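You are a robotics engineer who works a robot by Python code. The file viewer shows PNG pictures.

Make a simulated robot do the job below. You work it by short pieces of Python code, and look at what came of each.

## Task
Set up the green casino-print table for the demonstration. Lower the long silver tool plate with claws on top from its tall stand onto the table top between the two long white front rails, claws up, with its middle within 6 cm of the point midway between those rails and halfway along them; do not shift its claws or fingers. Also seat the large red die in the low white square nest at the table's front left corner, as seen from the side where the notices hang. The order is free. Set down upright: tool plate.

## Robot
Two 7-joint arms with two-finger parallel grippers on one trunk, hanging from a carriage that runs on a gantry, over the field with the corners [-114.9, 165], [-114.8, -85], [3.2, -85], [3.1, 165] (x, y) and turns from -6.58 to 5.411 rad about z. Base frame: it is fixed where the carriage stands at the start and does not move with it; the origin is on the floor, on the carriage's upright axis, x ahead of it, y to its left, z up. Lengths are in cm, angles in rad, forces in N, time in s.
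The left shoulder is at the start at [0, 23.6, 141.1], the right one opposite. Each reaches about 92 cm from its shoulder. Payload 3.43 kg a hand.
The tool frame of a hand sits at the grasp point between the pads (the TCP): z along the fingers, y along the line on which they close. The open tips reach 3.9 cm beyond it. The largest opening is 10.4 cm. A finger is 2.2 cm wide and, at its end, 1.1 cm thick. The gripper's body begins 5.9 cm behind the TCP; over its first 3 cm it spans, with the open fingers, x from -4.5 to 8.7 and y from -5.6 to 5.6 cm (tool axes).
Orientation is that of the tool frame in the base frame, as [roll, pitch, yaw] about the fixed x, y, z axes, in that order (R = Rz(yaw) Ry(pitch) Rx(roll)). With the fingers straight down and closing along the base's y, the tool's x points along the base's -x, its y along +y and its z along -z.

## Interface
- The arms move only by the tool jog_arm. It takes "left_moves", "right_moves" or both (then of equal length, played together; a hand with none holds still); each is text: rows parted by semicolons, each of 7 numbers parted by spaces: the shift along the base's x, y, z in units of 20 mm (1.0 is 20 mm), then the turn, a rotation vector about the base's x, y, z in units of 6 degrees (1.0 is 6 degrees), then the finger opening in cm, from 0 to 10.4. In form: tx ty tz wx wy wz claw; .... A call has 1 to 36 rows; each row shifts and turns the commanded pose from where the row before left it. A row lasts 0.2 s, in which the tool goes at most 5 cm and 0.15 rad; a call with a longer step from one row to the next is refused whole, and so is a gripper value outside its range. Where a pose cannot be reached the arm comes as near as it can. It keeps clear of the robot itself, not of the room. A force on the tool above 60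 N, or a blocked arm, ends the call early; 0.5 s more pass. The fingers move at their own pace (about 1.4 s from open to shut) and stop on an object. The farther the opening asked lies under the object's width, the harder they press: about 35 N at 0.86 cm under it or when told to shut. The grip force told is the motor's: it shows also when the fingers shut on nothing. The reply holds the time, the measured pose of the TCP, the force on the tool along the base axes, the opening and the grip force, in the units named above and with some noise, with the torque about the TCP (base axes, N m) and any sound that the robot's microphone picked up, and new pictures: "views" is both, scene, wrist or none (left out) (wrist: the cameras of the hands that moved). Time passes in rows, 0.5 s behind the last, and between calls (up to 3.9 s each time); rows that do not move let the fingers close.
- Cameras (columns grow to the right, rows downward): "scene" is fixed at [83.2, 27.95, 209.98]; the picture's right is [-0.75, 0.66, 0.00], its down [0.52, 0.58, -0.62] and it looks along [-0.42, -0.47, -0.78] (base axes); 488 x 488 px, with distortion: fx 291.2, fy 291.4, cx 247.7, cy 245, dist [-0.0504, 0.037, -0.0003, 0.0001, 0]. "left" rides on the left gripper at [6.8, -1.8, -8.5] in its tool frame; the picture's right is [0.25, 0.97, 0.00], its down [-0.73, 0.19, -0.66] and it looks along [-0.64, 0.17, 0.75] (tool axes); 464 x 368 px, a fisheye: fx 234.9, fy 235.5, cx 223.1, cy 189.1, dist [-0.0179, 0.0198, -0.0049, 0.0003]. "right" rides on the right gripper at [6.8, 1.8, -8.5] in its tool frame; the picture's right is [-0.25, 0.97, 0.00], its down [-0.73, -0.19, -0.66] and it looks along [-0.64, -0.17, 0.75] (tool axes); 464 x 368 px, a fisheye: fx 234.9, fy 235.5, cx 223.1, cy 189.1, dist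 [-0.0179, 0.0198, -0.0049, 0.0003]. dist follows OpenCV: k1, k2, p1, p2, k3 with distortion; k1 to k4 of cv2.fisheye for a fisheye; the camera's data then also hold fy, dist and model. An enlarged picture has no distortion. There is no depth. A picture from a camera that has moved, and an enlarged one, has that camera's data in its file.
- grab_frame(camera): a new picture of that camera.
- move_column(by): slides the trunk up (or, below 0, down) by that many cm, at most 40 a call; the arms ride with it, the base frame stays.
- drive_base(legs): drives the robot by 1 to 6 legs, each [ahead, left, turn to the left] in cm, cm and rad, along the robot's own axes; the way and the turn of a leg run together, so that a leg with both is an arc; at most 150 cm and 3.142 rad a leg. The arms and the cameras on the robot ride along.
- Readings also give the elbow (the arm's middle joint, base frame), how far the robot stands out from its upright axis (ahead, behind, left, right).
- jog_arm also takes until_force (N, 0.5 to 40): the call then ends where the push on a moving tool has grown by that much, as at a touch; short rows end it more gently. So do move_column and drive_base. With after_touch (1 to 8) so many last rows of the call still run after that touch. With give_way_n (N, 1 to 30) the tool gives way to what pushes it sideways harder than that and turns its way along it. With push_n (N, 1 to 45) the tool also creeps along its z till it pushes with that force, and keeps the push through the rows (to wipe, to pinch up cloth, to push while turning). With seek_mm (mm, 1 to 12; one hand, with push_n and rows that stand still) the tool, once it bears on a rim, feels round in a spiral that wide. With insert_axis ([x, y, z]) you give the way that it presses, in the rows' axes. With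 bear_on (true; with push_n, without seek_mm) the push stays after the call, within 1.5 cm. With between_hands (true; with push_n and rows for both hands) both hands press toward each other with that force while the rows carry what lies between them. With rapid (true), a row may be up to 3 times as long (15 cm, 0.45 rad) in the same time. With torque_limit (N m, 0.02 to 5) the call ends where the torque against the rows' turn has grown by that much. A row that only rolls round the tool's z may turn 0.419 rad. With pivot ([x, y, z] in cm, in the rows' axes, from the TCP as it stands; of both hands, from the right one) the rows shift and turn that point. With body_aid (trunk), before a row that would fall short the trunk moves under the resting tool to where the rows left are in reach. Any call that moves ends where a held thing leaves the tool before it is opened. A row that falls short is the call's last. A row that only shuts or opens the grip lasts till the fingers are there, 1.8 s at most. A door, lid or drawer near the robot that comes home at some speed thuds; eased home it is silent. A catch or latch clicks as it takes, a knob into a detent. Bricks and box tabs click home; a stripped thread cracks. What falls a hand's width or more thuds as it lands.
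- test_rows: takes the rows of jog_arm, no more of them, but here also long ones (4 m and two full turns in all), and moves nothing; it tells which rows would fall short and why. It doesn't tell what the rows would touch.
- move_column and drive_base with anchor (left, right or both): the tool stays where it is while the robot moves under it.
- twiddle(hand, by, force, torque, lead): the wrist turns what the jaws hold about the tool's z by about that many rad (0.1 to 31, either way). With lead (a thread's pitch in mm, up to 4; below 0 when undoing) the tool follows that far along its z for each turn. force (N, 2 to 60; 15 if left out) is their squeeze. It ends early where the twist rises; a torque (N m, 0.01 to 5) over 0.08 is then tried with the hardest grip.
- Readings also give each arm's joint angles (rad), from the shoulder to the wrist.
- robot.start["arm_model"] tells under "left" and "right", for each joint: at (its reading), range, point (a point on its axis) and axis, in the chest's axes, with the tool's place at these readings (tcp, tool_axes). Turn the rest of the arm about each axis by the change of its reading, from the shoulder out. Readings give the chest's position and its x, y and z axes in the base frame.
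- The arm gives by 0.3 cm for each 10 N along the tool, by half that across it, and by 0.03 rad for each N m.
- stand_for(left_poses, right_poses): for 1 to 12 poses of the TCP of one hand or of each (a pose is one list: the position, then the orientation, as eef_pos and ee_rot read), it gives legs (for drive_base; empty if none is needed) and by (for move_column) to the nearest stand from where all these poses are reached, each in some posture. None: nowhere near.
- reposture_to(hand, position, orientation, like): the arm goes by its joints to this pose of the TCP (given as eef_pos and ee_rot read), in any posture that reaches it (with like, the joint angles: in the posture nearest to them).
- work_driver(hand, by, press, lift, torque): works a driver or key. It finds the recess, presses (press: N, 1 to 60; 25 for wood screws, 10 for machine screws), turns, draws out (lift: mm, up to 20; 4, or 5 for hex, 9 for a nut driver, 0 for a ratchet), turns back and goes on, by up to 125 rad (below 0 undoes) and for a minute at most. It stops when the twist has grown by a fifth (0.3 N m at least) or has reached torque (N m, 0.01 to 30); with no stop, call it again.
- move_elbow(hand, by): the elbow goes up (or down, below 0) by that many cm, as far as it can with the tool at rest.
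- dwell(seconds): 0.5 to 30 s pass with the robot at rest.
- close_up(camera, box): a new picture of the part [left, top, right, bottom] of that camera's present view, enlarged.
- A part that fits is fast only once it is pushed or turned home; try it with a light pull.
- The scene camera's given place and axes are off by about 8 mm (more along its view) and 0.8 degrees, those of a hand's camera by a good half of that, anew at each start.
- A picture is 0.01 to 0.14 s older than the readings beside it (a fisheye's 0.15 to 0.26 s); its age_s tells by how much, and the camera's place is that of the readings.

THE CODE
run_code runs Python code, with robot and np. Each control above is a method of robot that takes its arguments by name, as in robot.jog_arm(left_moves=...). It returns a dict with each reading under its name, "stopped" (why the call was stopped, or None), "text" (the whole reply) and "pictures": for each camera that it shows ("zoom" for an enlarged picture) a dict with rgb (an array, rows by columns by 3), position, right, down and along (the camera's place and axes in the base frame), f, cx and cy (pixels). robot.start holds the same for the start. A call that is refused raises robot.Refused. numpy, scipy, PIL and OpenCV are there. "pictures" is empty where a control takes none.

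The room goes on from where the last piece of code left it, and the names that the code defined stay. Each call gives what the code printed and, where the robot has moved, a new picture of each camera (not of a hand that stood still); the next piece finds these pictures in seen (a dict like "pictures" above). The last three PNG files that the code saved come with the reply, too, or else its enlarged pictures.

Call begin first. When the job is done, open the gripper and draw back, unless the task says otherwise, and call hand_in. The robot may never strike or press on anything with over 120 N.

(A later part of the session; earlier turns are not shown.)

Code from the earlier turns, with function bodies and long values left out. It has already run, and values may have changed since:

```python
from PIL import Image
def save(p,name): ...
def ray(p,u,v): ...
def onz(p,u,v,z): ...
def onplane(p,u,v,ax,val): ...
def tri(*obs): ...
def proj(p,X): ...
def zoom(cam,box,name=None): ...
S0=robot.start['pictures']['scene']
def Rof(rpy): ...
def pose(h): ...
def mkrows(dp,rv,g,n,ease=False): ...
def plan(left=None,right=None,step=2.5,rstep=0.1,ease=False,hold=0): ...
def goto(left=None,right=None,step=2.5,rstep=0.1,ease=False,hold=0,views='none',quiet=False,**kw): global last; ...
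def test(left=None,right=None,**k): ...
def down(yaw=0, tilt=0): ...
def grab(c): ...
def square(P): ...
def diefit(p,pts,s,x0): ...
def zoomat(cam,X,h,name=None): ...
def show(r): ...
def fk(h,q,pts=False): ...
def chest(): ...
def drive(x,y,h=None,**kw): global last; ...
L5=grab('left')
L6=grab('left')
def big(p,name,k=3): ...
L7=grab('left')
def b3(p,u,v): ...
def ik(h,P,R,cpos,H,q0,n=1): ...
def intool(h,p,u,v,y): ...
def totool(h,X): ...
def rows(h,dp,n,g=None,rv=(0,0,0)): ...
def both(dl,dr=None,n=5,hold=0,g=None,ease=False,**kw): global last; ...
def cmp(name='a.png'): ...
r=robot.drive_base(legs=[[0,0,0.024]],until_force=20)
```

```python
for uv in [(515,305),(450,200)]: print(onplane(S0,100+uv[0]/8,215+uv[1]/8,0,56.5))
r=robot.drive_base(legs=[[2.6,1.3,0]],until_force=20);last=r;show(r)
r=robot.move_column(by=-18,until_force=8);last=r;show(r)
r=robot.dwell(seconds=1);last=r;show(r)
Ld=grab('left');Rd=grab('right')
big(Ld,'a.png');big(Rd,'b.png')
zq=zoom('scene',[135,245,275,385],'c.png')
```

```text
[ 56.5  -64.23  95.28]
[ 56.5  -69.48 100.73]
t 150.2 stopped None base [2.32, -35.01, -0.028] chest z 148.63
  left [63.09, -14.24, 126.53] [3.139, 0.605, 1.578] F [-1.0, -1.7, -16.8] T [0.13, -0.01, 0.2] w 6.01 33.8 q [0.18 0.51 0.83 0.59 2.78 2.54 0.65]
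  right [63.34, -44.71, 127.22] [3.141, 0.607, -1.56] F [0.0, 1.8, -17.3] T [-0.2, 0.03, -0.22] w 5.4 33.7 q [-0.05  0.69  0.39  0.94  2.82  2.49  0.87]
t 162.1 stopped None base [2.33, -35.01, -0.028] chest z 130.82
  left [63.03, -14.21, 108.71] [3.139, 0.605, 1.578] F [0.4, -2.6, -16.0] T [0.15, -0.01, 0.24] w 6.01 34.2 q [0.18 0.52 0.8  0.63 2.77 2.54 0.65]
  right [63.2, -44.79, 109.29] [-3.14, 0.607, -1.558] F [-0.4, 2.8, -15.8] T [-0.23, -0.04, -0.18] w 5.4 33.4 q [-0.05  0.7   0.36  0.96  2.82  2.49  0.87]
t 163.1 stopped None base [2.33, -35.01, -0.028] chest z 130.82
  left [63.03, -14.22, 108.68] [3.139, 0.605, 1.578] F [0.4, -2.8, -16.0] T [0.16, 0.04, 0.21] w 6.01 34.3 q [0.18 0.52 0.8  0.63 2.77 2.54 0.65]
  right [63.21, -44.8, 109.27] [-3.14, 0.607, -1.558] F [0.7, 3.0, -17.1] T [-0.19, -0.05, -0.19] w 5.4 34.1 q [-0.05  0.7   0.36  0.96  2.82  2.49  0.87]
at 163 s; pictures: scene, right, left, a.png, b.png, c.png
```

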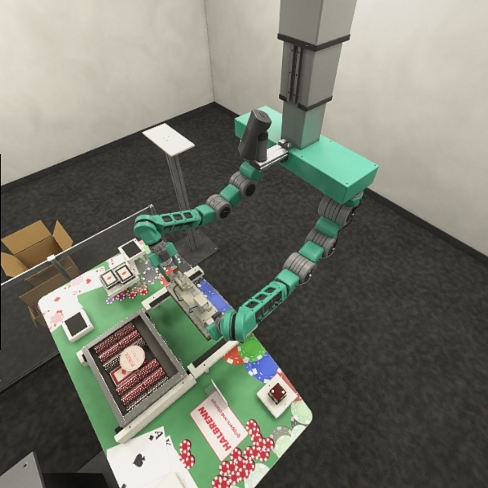

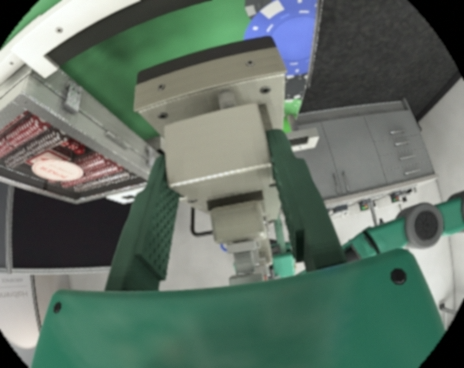

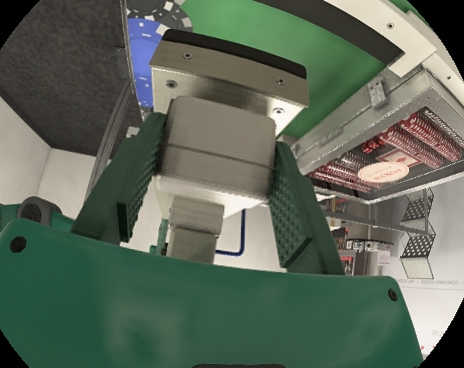

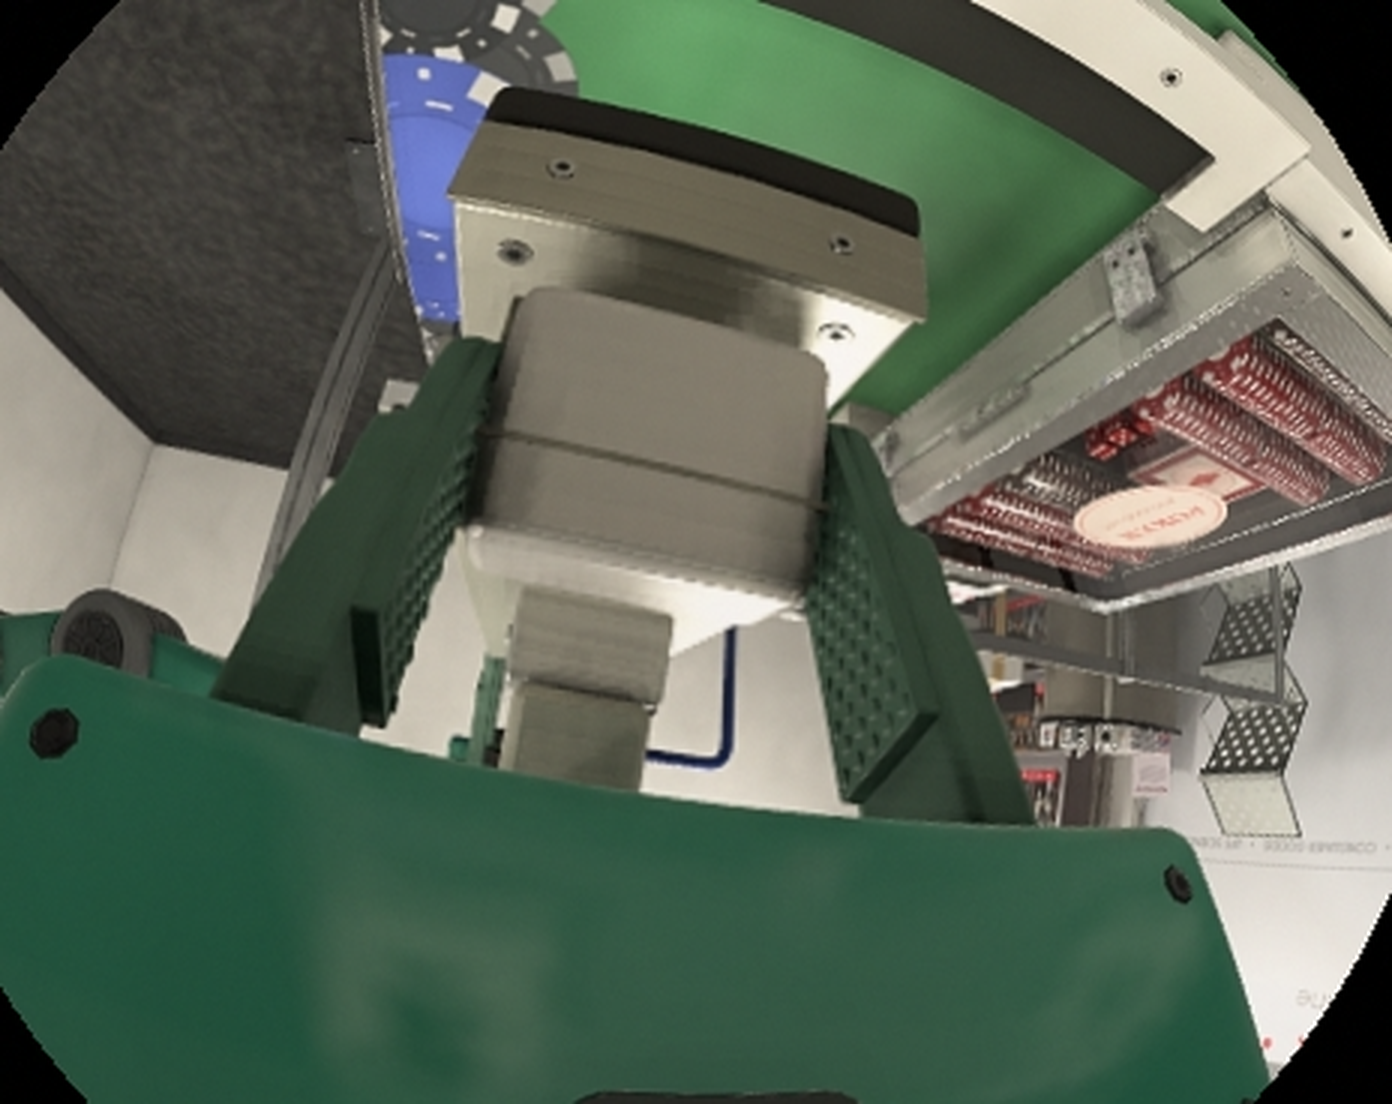

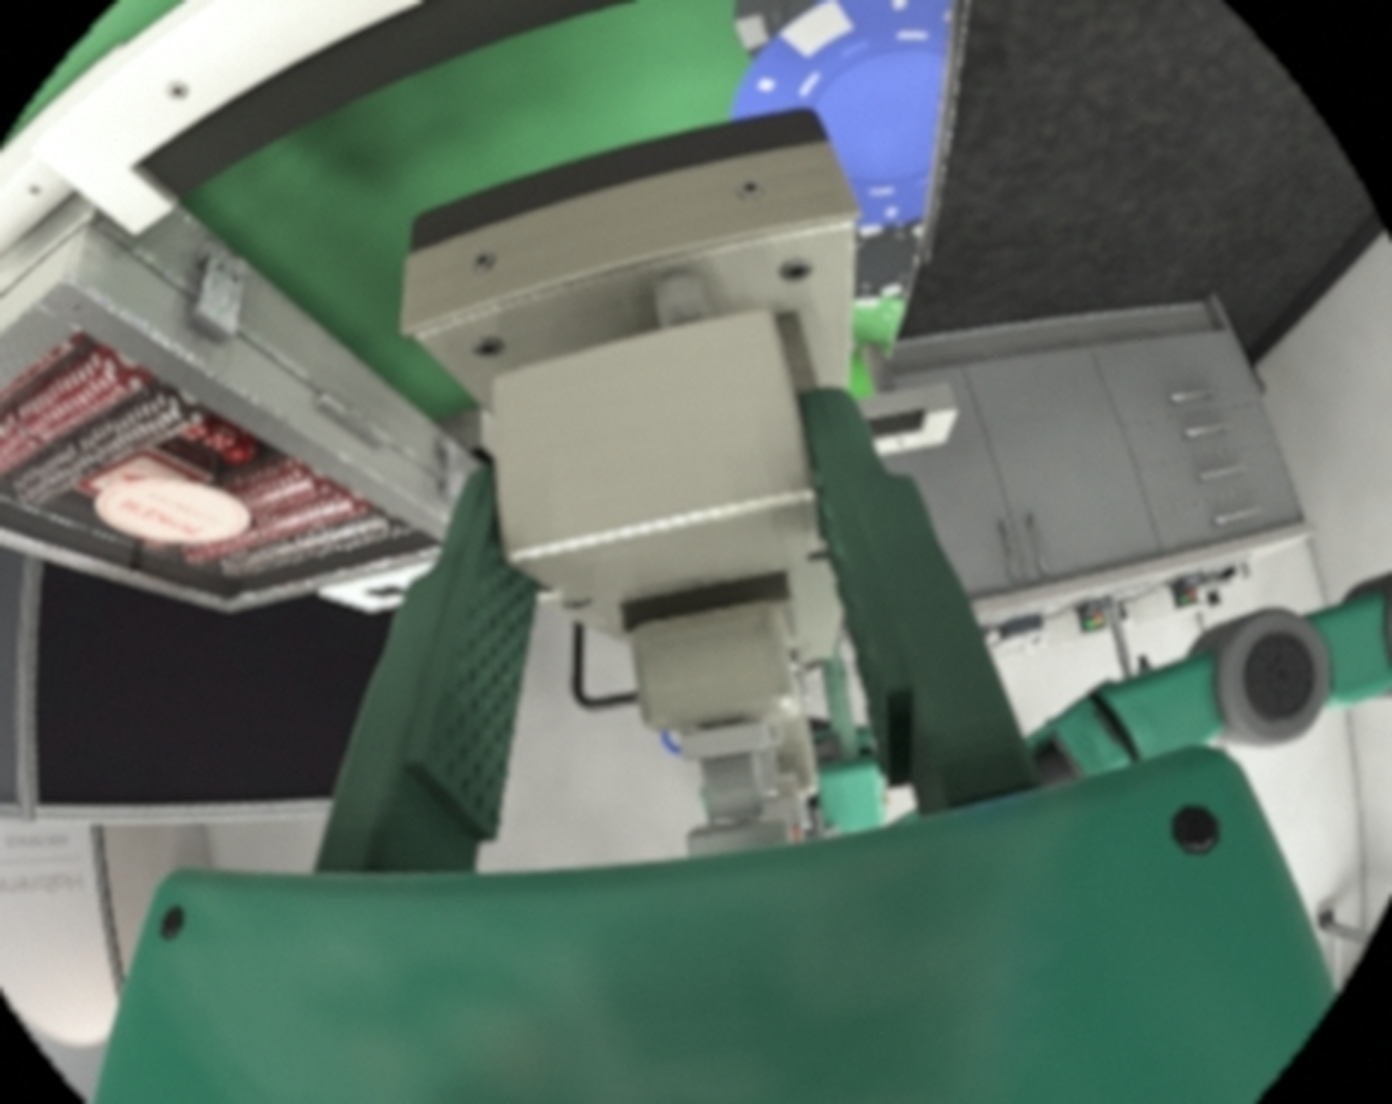

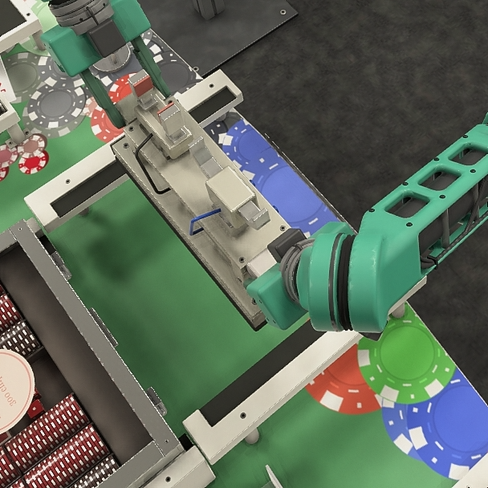

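```python
zl7=zoom('left',[300,0,450,130]);zr7=zoom('right',[0,0,150,130])
r=robot.move_column(by=-4.5,until_force=6);last=r;show(r)
r=robot.dwell(seconds=0.6);last=r
Le=grab('left');Re=grab('right')
zl8=zoom('left',[310,20,460,150]);zr8=zoom('right',[0,20,150,150])
Image.fromarray(np.vstack([np.hstack([zl7['rgb'],zr7['rgb']]),np.hstack([zl8['rgb'],zr8['rgb']])])).save('c.png');print(zl7['rgb'].shape)
big(Le,'a.png');big(Re,'b.png')
```

```text
t 166.4 stopped None base [2.33, -35.01, -0.028] chest z 126.49
  left [62.93, -14.17, 104.14] [3.139, 0.605, 1.578] F [-0.5, -2.0, -17.4] T [0.14, 0.03, 0.24] w 6.01 33.6 q [0.18 0.51 0.81 0.61 2.78 2.54 0.65]
  right [63.24, -44.69, 104.8] [-3.14, 0.607, -1.558] F [0.2, 3.5, -16.8] T [-0.15, -0.03, -0.21] w 5.4 33.6 q [-0.05  0.71  0.35  0.97  2.81  2.5   0.87]
(464, 464, 3)
at 167 s; pictures: scene, right, left, c.png, a.png, b.png
```

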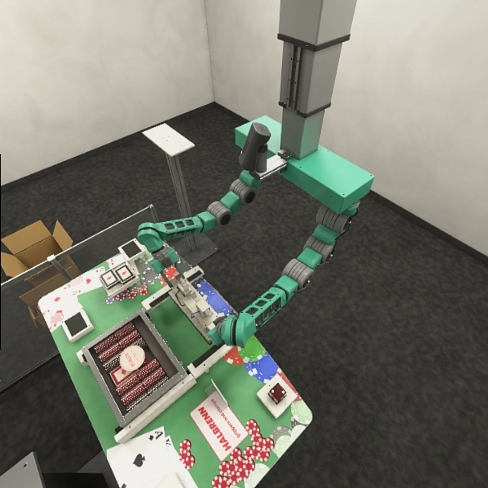

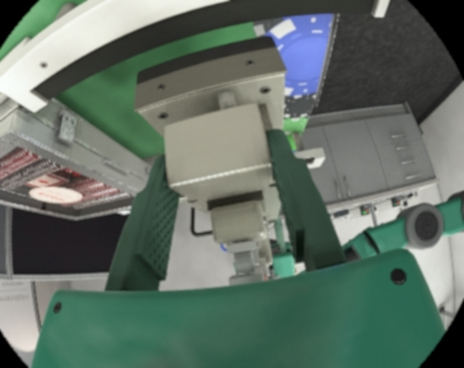

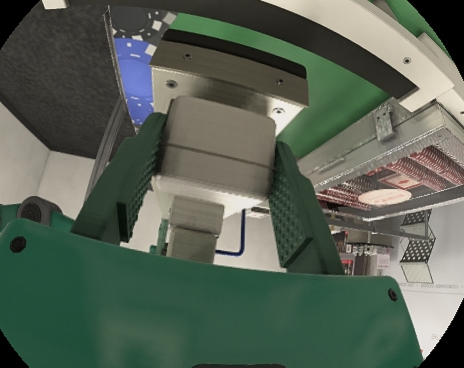

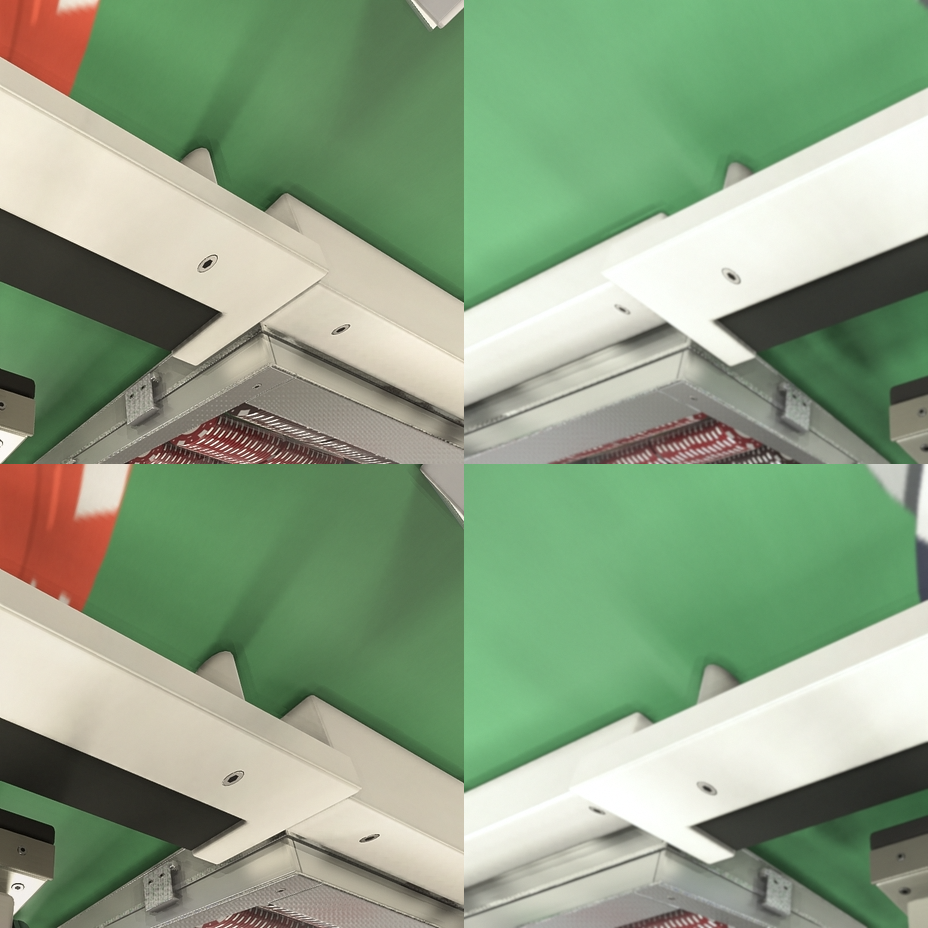

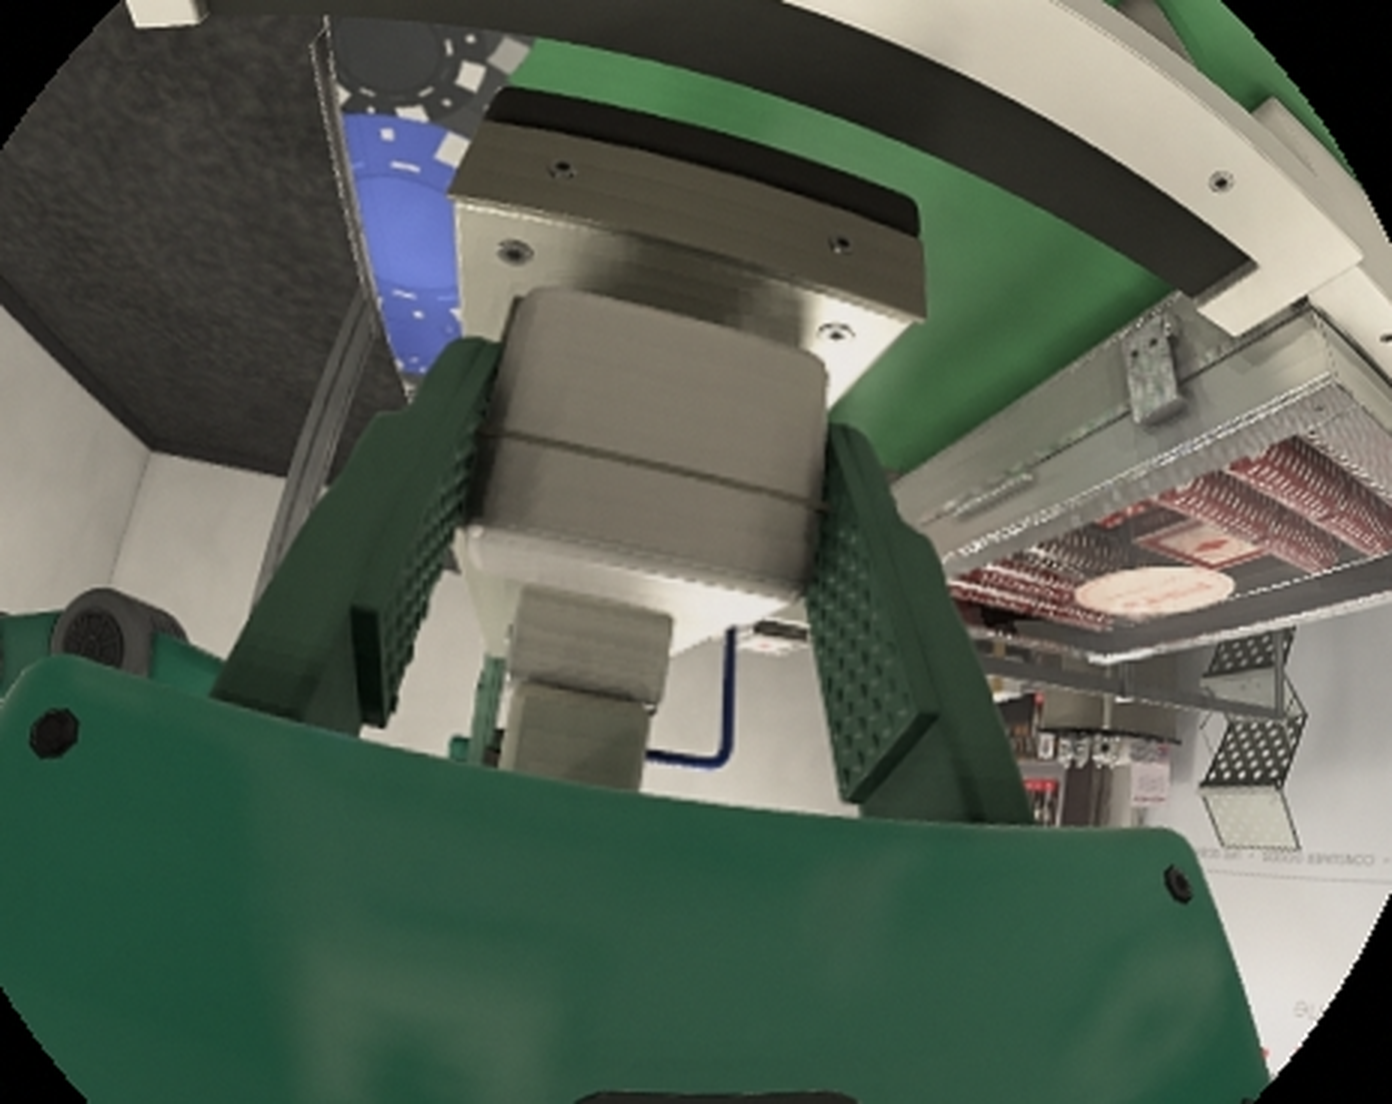

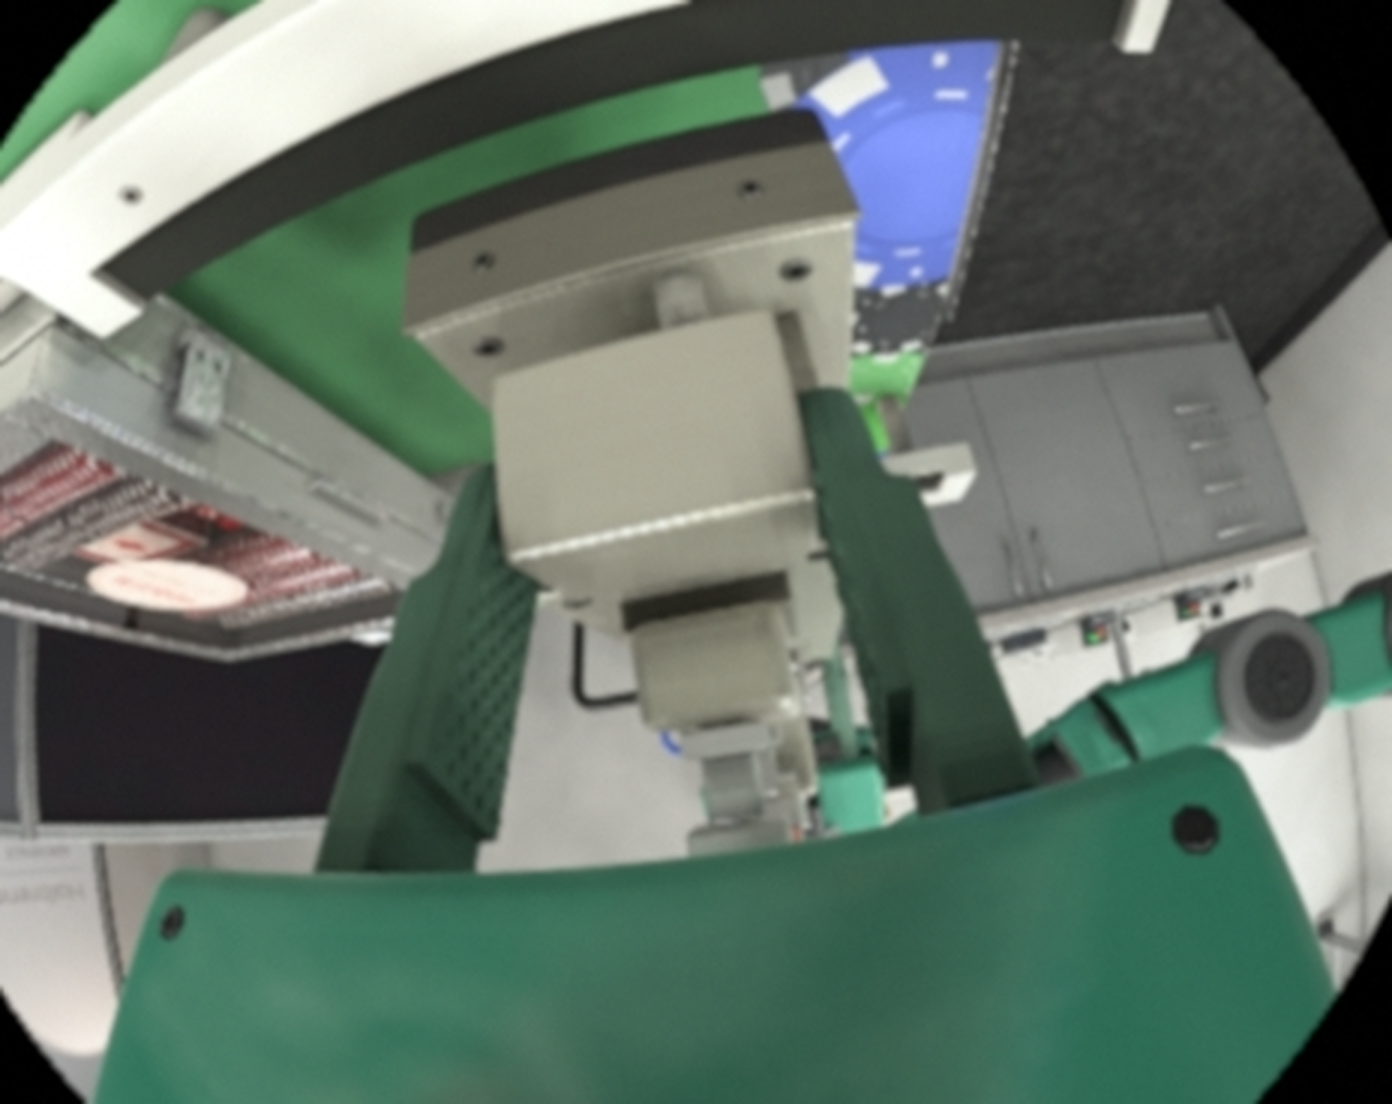

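```python
for nm,a,b in [('screw',(207,264),(233,314)),('outer corner',(329,272),(362,326)),('inner corner',(195,366),(217,400)),('inner corner2',(172,354),(191,389)),('dark end',(183,344),(200,382))]:
    print('L',nm,tri((zl7,*a),(zl8,*b)))
for nm,a,b in [('screw',(267,276),(243,325)),('outer corner',(139,275),(106,329)),('inner corner',(266,366),(245,400)),('inner corner2',(291,356),(271,391))]:
    print('R',nm,tri((zr7,*a),(zr8,*b)))
# plate ends: scale from known screw spacing 6.05
def endplane(p,a,b,L=6.05):
    from scipy.optimize import brentq
    y0=p['position'][1];s=np.sign(p['along'][1])
    f=lambda y:np.linalg.norm(onplane(p,*a,1,y)-onplane(p,*b,1,y))-L
    y=brentq(f,y0+s*3,y0+s*20);return onplane(p,*a,1,y),onplane(p,*b,1,y)
print('L end screws',endplane(Le,b3(Le,563,168)[1:],b3(Le,842,243)[1:]),Le['position'])
print('R end screws',endplane(Re,b3(Re,750,189)[1:],b3(Re,485,261)[1:]),Re['position'])
for z in (93.0,93.3):
    print(z,'L inner',onz(*b3(Le,136,28),z),onz(*b3(Le,1234,335),z),'R inner',onz(*b3(Re,1152,52),z),onz(*b3(Re,107,338),z))
for z in (92.0,92.4):
    print(z,'L edge',[onz(*b3(Le,*uv),z) for uv in [(540,38),(800,109),(1100,237)]],'R edge',[onz(*b3(Re,*uv),z) for uv in [(1000,41),(700,78),(300,208)]])
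```

```text
L screw (array([73.69, -9.4 , 94.11]), [0.01, 0.01])
L outer corner (array([78.7 , -7.99, 94.46]), [0.01, 0.01])
L inner corner (array([ 78.93, -13.24,  94.25]), [0.0, 0.0])
L inner corner2 (array([ 77.1 , -13.36,  93.86]), [0.06, 0.06])
L dark end (array([ 76.94, -12.7 ,  93.91]), [0.12, 0.12])
R screw (array([ 74.11, -48.72,  94.95]), [0.0, 0.0])
R outer corner (array([ 79.13, -50.37,  95.22]), [0.0, 0.0])
R inner corner (array([ 79.68, -45.1 ,  94.75]), [0.0, 0.0])
R inner corner2 (array([ 77.55, -45.11,  94.71]), [0.01, 0.01])
L end screws (array([ 59.6 , -14.31,  96.7 ]), array([ 65.65, -14.31,  96.7 ])) [ 61.05  -3.75 107.36]
R end screws (array([ 60.63, -43.81,  97.09]), array([ 66.68, -43.81,  97.16])) [ 61.74 -55.16 108.  ]
93.0 L inner [ 46.58 -13.85  93.  ] [ 80.48 -14.1   93.  ] R inner [ 47.89 -43.78  93.  ] [ 81.88 -43.71  93.  ]
93.3 L inner [ 46.89 -13.64  93.3 ] [ 80.07 -13.88  93.3 ] R inner [ 48.17 -44.01  93.3 ] [ 81.47 -43.93  93.3 ]
92.0 L edge [array([ 57.88, -14.38,  92.  ]), array([ 64.61, -14.58,  92.  ]), array([ 74.29, -14.37,  92.  ])] R edge [array([ 52.4 , -43.36,  92.  ]), array([ 60.91, -43.33,  92.  ]), array([ 72.9 , -43.65,  92.  ])]
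92.4 L edge [array([ 57.97, -14.11,  92.4 ]), array([ 64.52, -14.3 ,  92.4 ]), array([ 73.95, -14.09,  92.4 ])] R edge [array([ 52.63, -43.65,  92.4 ]), array([ 60.93, -43.63,  92.4 ]), array([ 72.62, -43.93,  92.4 ])]
at 167 s; pictures: none, as the robot has not moved
```

```python
print(robot.test_rows(left_moves='0 0.1 0 0 0 0 0',right_moves='0 0.1 0 0 0 0 0')['text'])
both((0,0.2,0),n=2,hold=2)
r=robot.move_column(by=-5.5,until_force=5);last=r;show(r)
r=robot.dwell(seconds=0.8);last=r;show(r)
zq=zoom('scene',[150,255,260,365],'c.png')
```

```text
every row is in reach
t 167.9 stopped None base [2.33, -35.01, -0.028] chest z 126.49
  left [63.0, -13.8, 104.06] [3.139, 0.605, 1.578] F [-0.8, -2.1, -17.8] T [0.12, 0.04, 0.15] w 6.01 34.8 q [0.18 0.51 0.81 0.61 2.77 2.54 0.64]
  right [63.08, -44.48, 104.83] [3.141, 0.608, -1.56] F [1.0, 2.4, -17.0] T [-0.17, 0.01, -0.22] w 5.4 33.8 q [-0.05  0.7   0.35  0.98  2.82  2.49  0.88]
t 171.8 stopped None base [2.33, -35.01, -0.028] chest z 121.05
  left [62.95, -13.89, 98.58] [3.139, 0.607, 1.577] F [-0.3, -3.7, -15.9] T [0.12, 0.03, 0.11] w 6.01 33.7 q [0.18 0.52 0.8  0.62 2.77 2.54 0.64]
  right [63.17, -44.58, 99.06] [3.141, 0.608, -1.562] F [0.2, 3.6, -16.8] T [-0.2, -0.02, -0.25] w 5.4 33.9 q [-0.05  0.7   0.34  0.98  2.82  2.49  0.88]
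t 172.7 stopped None base [2.33, -35.01, -0.028] chest z 121.05
  left [62.95, -13.88, 98.57] [3.139, 0.605, 1.577] F [0.5, -3.5, -17.2] T [0.2, -0.01, 0.18] w 6.01 33.7 q [0.18 0.52 0.8  0.62 2.77 2.54 0.64]
  right [63.17, -44.58, 99.05] [3.141, 0.608, -1.562] F [0.2, 3.4, -16.8] T [-0.16, -0.01, -0.26] w 5.4 33.5 q [-0.05  0.7   0.34  0.98  2.82  2.49  0.88]
at 173 s; pictures: scene, right, left, c.png
```

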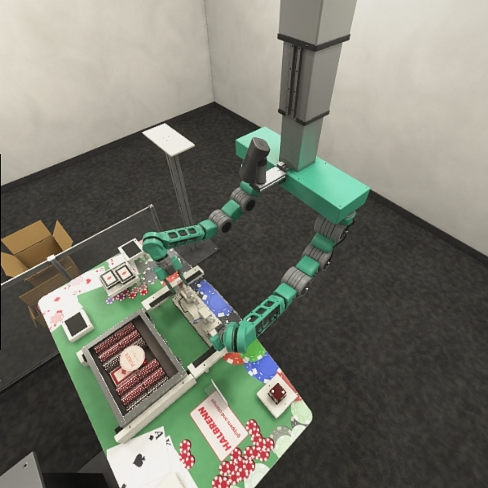

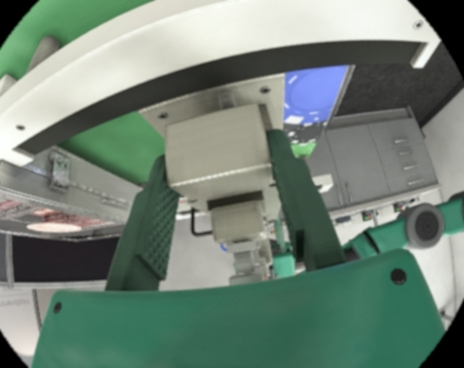

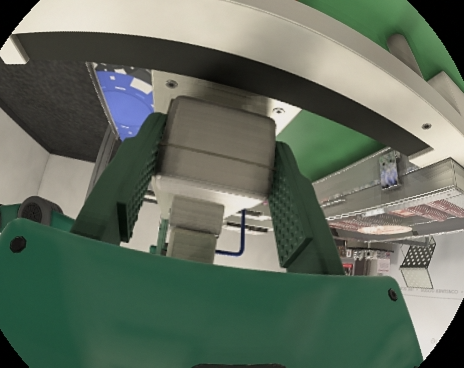

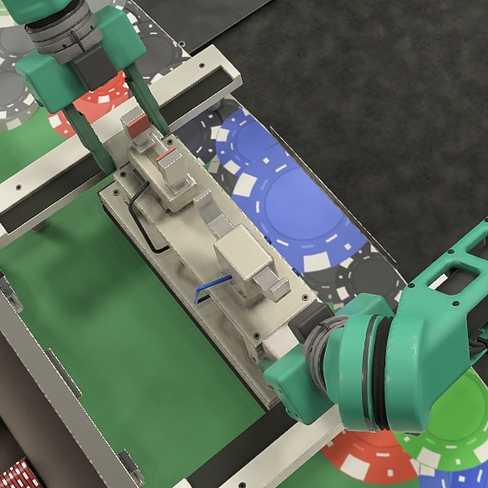

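```python
r=robot.move_column(by=-2,until_force=5);last=r;show(r)
for i in range(5):
    if r['stopped']: break
    fz=last['left_contact_force'][2]+last['right_contact_force'][2]
    if fz>-26: break
    try: r=robot.move_column(by=-0.5,until_force=6)
    except robot.Refused as e: print(e);break
    last=r;show(r)
r=robot.dwell(seconds=0.8);last=r;show(r)
zq=zoom('scene',[150,255,260,365],'c.png')
```

```text
t 174.6 stopped None base [2.33, -35.01, -0.028] chest z 119.09
  left [63.05, -13.92, 96.5] [3.139, 0.607, 1.577] F [-0.5, -3.8, -17.0] T [0.12, -0.01, 0.16] w 6.01 33.8 q [0.18 0.52 0.8  0.61 2.77 2.54 0.64]
  right [63.12, -44.56, 97.27] [3.141, 0.608, -1.562] F [0.7, 2.6, -16.3] T [-0.21, -0.04, -0.29] w 5.4 33.8 q [-0.05  0.71  0.34  0.98  2.81  2.5   0.88]
t 175.4 stopped None base [2.33, -35.01, -0.028] chest z 118.49
  left [62.96, -14.02, 96.01] [3.141, 0.607, 1.577] F [-0.9, -3.5, -16.9] T [0.21, 0.0, 0.15] w 6.01 33.5 q [0.18 0.52 0.8  0.61 2.77 2.54 0.64]
  right [63.15, -44.53, 96.63] [3.139, 0.608, -1.562] F [0.3, 3.2, -17.3] T [-0.24, -0.05, -0.31] w 5.4 33.7 q [-0.05  0.71  0.34  0.98  2.81  2.5   0.88]
t 176.4 stopped the force on the tool changed by as much as was asked; the commanded pose is now the measured one base [2.33, -35.01, -0.028] chest z 117.97
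  left [62.96, -13.91, 96.0] [-3.14, 0.609, 1.58] F [-1.2, -2.3, -17.0] T [0.12, 0.01, 0.2] w 6.01 33.8 q [0.18 0.52 0.8  0.62 2.77 2.56 0.64]
  right [63.18, -44.57, 96.69] [3.138, 0.609, -1.559] F [-1.3, 3.0, -14.7] T [-0.25, 0.03, -0.16] w 5.4 34.0 q [-0.05  0.71  0.34  0.98  2.81  2.5   0.87]
t 177.2 stopped None base [2.33, -35.01, -0.028] chest z 117.98
  left [62.96, -13.91, 96.0] [-3.142, 0.607, 1.579] F [0.2, -2.6, -15.8] T [0.12, 0.04, 0.19] w 6.01 33.5 q [0.18 0.52 0.8  0.62 2.77 2.56 0.64]
  right [63.18, -44.57, 96.69] [3.139, 0.609, -1.559] F [-0.8, 3.2, -13.5] T [-0.21, 0.05, -0.22] w 5.4 33.9 q [-0.05  0.71  0.34  0.98  2.81  2.5   0.87]
at 177 s; pictures: scene, right, left, c.png
```

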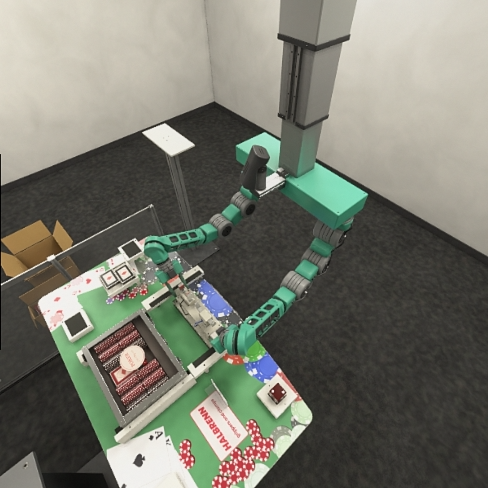

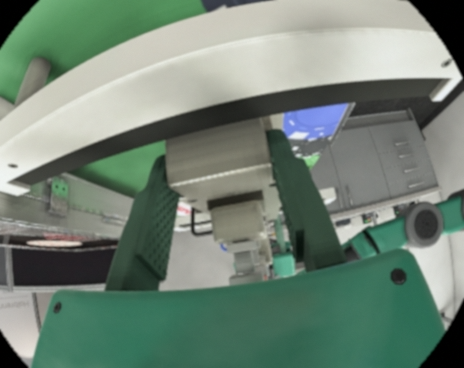

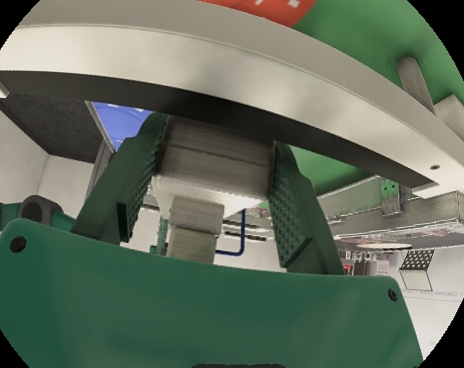

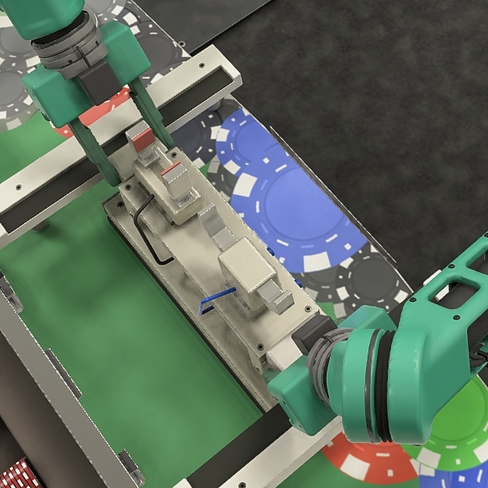

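```python
for i in range(5):
    fl,fr=last['left_contact_force'][2],last['right_contact_force'][2]
    if fl>-3 and fr>-3: break
    both((0,0,-0.12 if fl<-3 else 0),(0,0,-0.12 if fr<-3 else 0),n=2,hold=3)
zq=zoom('scene',[150,255,260,365],'c.png')
```

```text
t 178.3 stopped None base [2.33, -35.01, -0.028] chest z 117.98
  left [62.97, -13.91, 95.99] [-3.141, 0.609, 1.581] F [-0.3, -2.4, -12.1] T [0.13, 0.11, 0.19] w 6.01 34.1 q [0.18 0.52 0.8  0.62 2.77 2.56 0.64]
  right [63.21, -44.58, 96.69] [3.139, 0.609, -1.559] F [-1.1, 3.1, -12.8] T [-0.21, 0.11, -0.23] w 5.4 33.6 q [-0.05  0.71  0.34  0.98  2.81  2.5   0.87]
t 179.4 stopped None base [2.33, -35.01, -0.028] chest z 117.98
  left [62.97, -13.91, 95.99] [-3.141, 0.609, 1.581] F [-1.6, -2.5, -10.9] T [0.14, 0.15, 0.22] w 6.01 33.6 q [0.18 0.52 0.8  0.62 2.77 2.56 0.64]
  right [63.21, -44.58, 96.69] [3.139, 0.609, -1.559] F [-2.7, 2.9, -11.4] T [-0.18, 0.08, -0.23] w 5.4 33.9 q [-0.05  0.71  0.34  0.98  2.81  2.5   0.87]
t 180.5 stopped None base [2.33, -35.01, -0.028] chest z 117.99
  left [62.97, -13.91, 95.99] [-3.141, 0.609, 1.581] F [-5.7, -3.1, -9.7] T [0.13, 0.17, 0.19] w 6.01 33.7 q [0.18 0.51 0.81 0.62 2.77 2.56 0.64]
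  right [63.21, -44.58, 96.69] [3.139, 0.609, -1.559] F [-0.6, 3.6, -5.8] T [-0.25, 0.13, -0.16] w 5.4 33.9 q [-0.05  0.71  0.34  0.98  2.81  2.5   0.87]
t 181.6 stopped None base [2.33, -35.01, -0.028] chest z 117.99
  left [63.01, -13.91, 96.0] [-3.141, 0.609, 1.579] F [-7.9, -1.8, -5.9] T [0.13, 0.19, 0.13] w 6.01 33.6 q [0.18 0.52 0.8  0.62 2.77 2.56 0.64]
  right [63.21, -44.58, 96.68] [3.139, 0.61, -1.559] F [-1.6, 1.9, -0.8] T [-0.18, 0.11, -0.22] w 5.4 33.4 q [-0.05  0.71  0.34  0.98  2.81  2.5   0.87]
t 182.7 stopped None base [2.33, -35.01, -0.028] chest z 118.13
  left [63.01, -13.91, 96.0] [-3.141, 0.609, 1.579] F [-6.3, -2.6, -4.9] T [0.12, 0.19, 0.14] w 6.01 33.4 q [0.18 0.52 0.8  0.62 2.77 2.56 0.64]
  right [63.21, -44.58, 96.68] [3.139, 0.61, -1.559] F [-2.5, 2.5, -1.2] T [-0.17, 0.13, -0.22] w 5.4 34.2 q [-0.05  0.71  0.34  0.98  2.81  2.5   0.87]
at 183 s; pictures: scene, c.png
```

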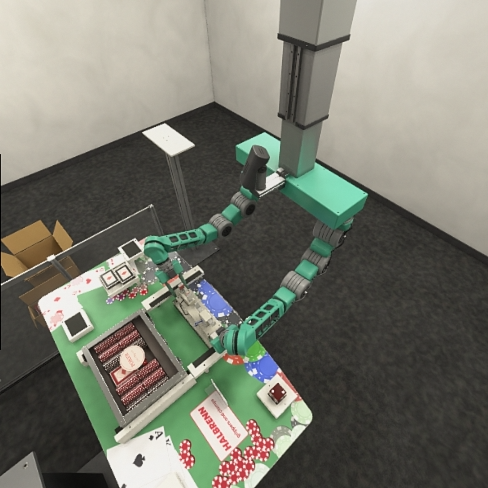

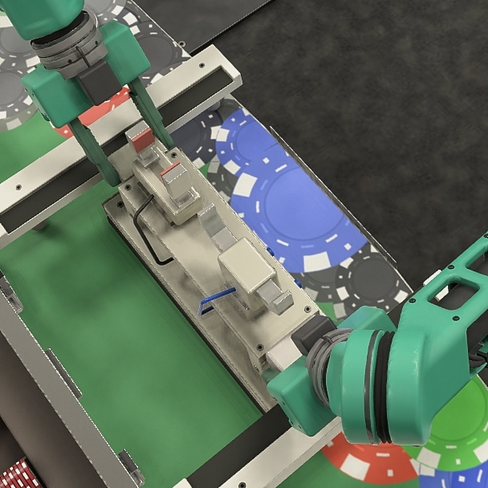

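```python
both((0,0,0),n=1,hold=5,g=(9.0,8.6))
zq=zoom('scene',[150,255,260,365],'c.png')
dl=pose('left')[1].apply([0,0,1]);dr=pose('right')[1].apply([0,0,1])
def tst(a,b): print(robot.test_rows(left_moves='; '.join(rows('left',a,6)),right_moves='; '.join(rows('right',b,6)))['text'])
tst(-7*dl+[0,0,1],-7*dr+[0,0,1])
```

```text
t 185.6 stopped None base [2.33, -35.01, -0.028] chest z 118.15
  left [63.16, -14.0, 96.15] [-3.141, 0.609, 1.579] F [-0.6, 0.1, 0.8] T [-0.04, 0.01, -0.01] w 8.97 0.1 q [0.18 0.52 0.8  0.62 2.77 2.56 0.64]
  right [63.47, -44.56, 96.7] [3.14, 0.61, -1.559] F [-0.4, 0.5, 0.0] T [-0.02, -0.03, -0.04] w 8.56 0.0 q [-0.05  0.71  0.34  0.98  2.81  2.51  0.87]
every row is in reach
at 186 s; pictures: scene, right, left, c.png
```

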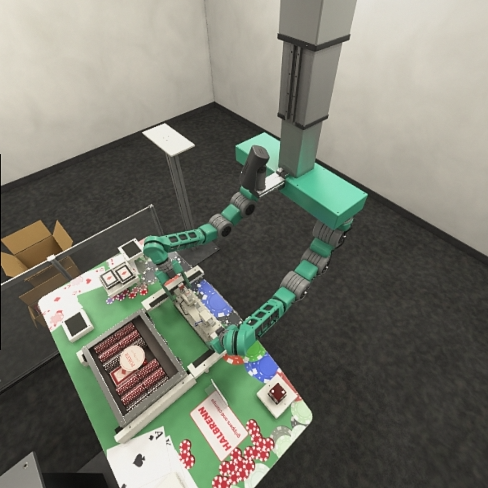

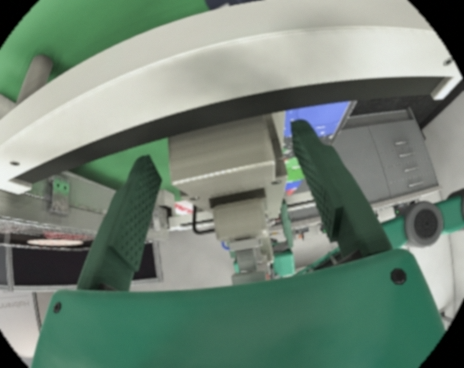

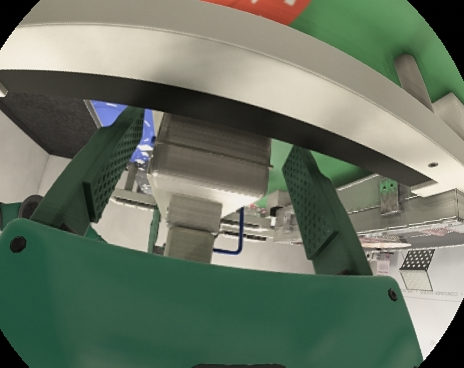

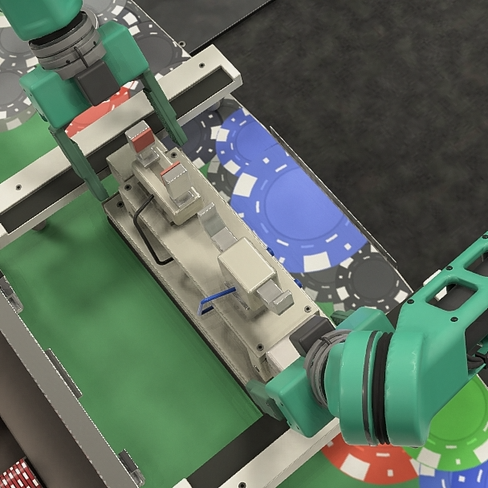

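```python
r=both(-6*dl+[0,0,1],-6*dr+[0,0,1],n=10,hold=1,until_force=5)
if not r['stopped']:
    r=robot.move_column(by=8,until_force=5);last=r;show(r)
    r=robot.dwell(seconds=0.6);last=r
Lf=grab('left');Rf=grab('right')
zq=zoom('scene',[150,255,260,365],'c.png')
```

```text
t 188.7 stopped None base [2.33, -35.01, -0.028] chest z 118.15
  left [63.3, -10.61, 101.44] [3.139, 0.609, 1.579] F [0.5, -0.3, 0.9] T [0.02, 0.01, 0.0] w 8.97 0.1 q [0.24 0.62 0.87 0.49 2.64 2.73 0.48]
  right [63.64, -47.92, 102.19] [3.14, 0.61, -1.559] F [-0.8, -0.4, 0.0] T [-0.01, -0.01, 0.02] w 8.56 0.1 q [0.   0.76 0.43 0.91 2.67 2.71 0.71]
t 194.4 stopped None base [2.33, -35.01, -0.028] chest z 125.86
  left [63.2, -10.45, 109.39] [-3.141, 0.609, 1.577] F [0.1, -0.4, 0.2] T [0.01, 0.0, -0.01] w 8.97 0.1 q [0.24 0.62 0.89 0.48 2.63 2.73 0.47]
  right [63.52, -47.97, 110.06] [3.14, 0.61, -1.559] F [0.4, 0.0, -0.6] T [0.02, -0.01, -0.03] w 8.56 0.0 q [0.   0.76 0.45 0.89 2.67 2.71 0.71]
at 195 s; pictures: scene, right, left, c.png
```

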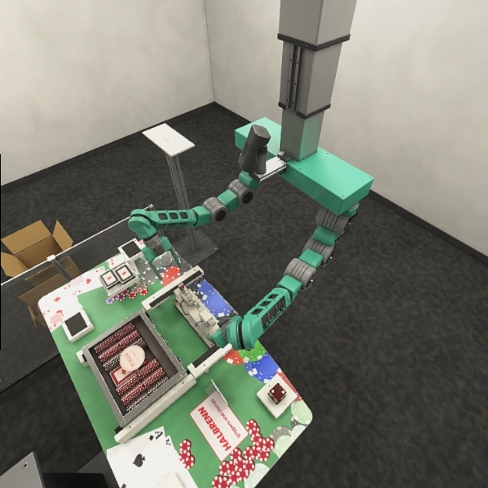

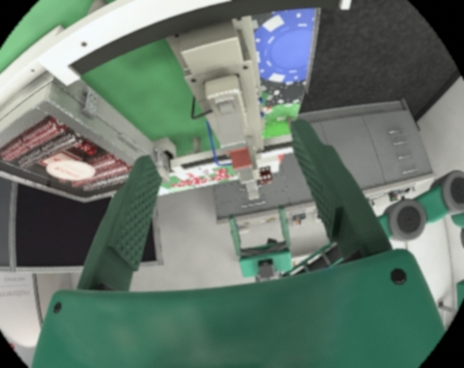

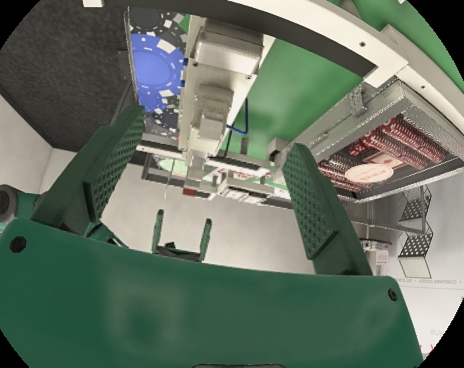

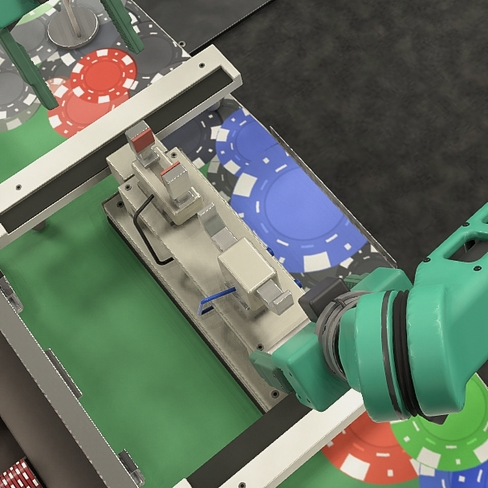

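```python
r=robot.move_column(by=10,until_force=8);last=r
drive(-24,-40)
goto(left=([30,-24,112],down(-0.12,0.5),10.4),right=([24,-58,116],down(0.2,0.3),10.4),ease=True,hold=3,step=3,rstep=0.12)
zl9=zoomat('left',[63.1,-29.3,94],85,'a.png')
zq=zoom('scene',[135,255,275,395],'b.png')
zq2=zoom('scene',[252,370,302,420],'c.png')
```

```text
t 204.1 stopped None base [-23.54, -40.41, -0.015] chest z 135.82
  left [37.4, -15.37, 119.3] [3.14, 0.609, 1.583] F [0.6, -0.2, 0.3] T [0.01, -0.04, -0.01] w 8.97 0.1 q [0.24 0.61 0.9  0.46 2.65 2.72 0.48]
  right [37.93, -52.87, 120.0] [3.141, 0.609, -1.557] F [-0.1, 0.5, -0.5] T [0.0, -0.02, 0.0] w 8.56 0.0 q [0.   0.76 0.46 0.88 2.67 2.71 0.71]
t 208.5 stopped None base [-23.57, -40.04, -0.023] chest z 138.05
  left [29.88, -23.91, 112.13] [-3.139, 0.5, 3.027] F [-0.6, -0.1, -0.2] T [0.0, -0.02, 0.0] w 10.35 0.0 q [-0.12 -0.08  0.69  1.62  2.39  2.15  2.42]
  right [24.02, -57.93, 116.07] [3.141, 0.303, -2.944] F [-0.2, 0.8, 0.8] T [-0.02, -0.02, -0.01] w 10.4 0.1 q [-0.13 -0.17  1.    1.49  2.03  2.69  1.93]
at 209 s; pictures: scene, right, left, a.png, b.png, c.png
```

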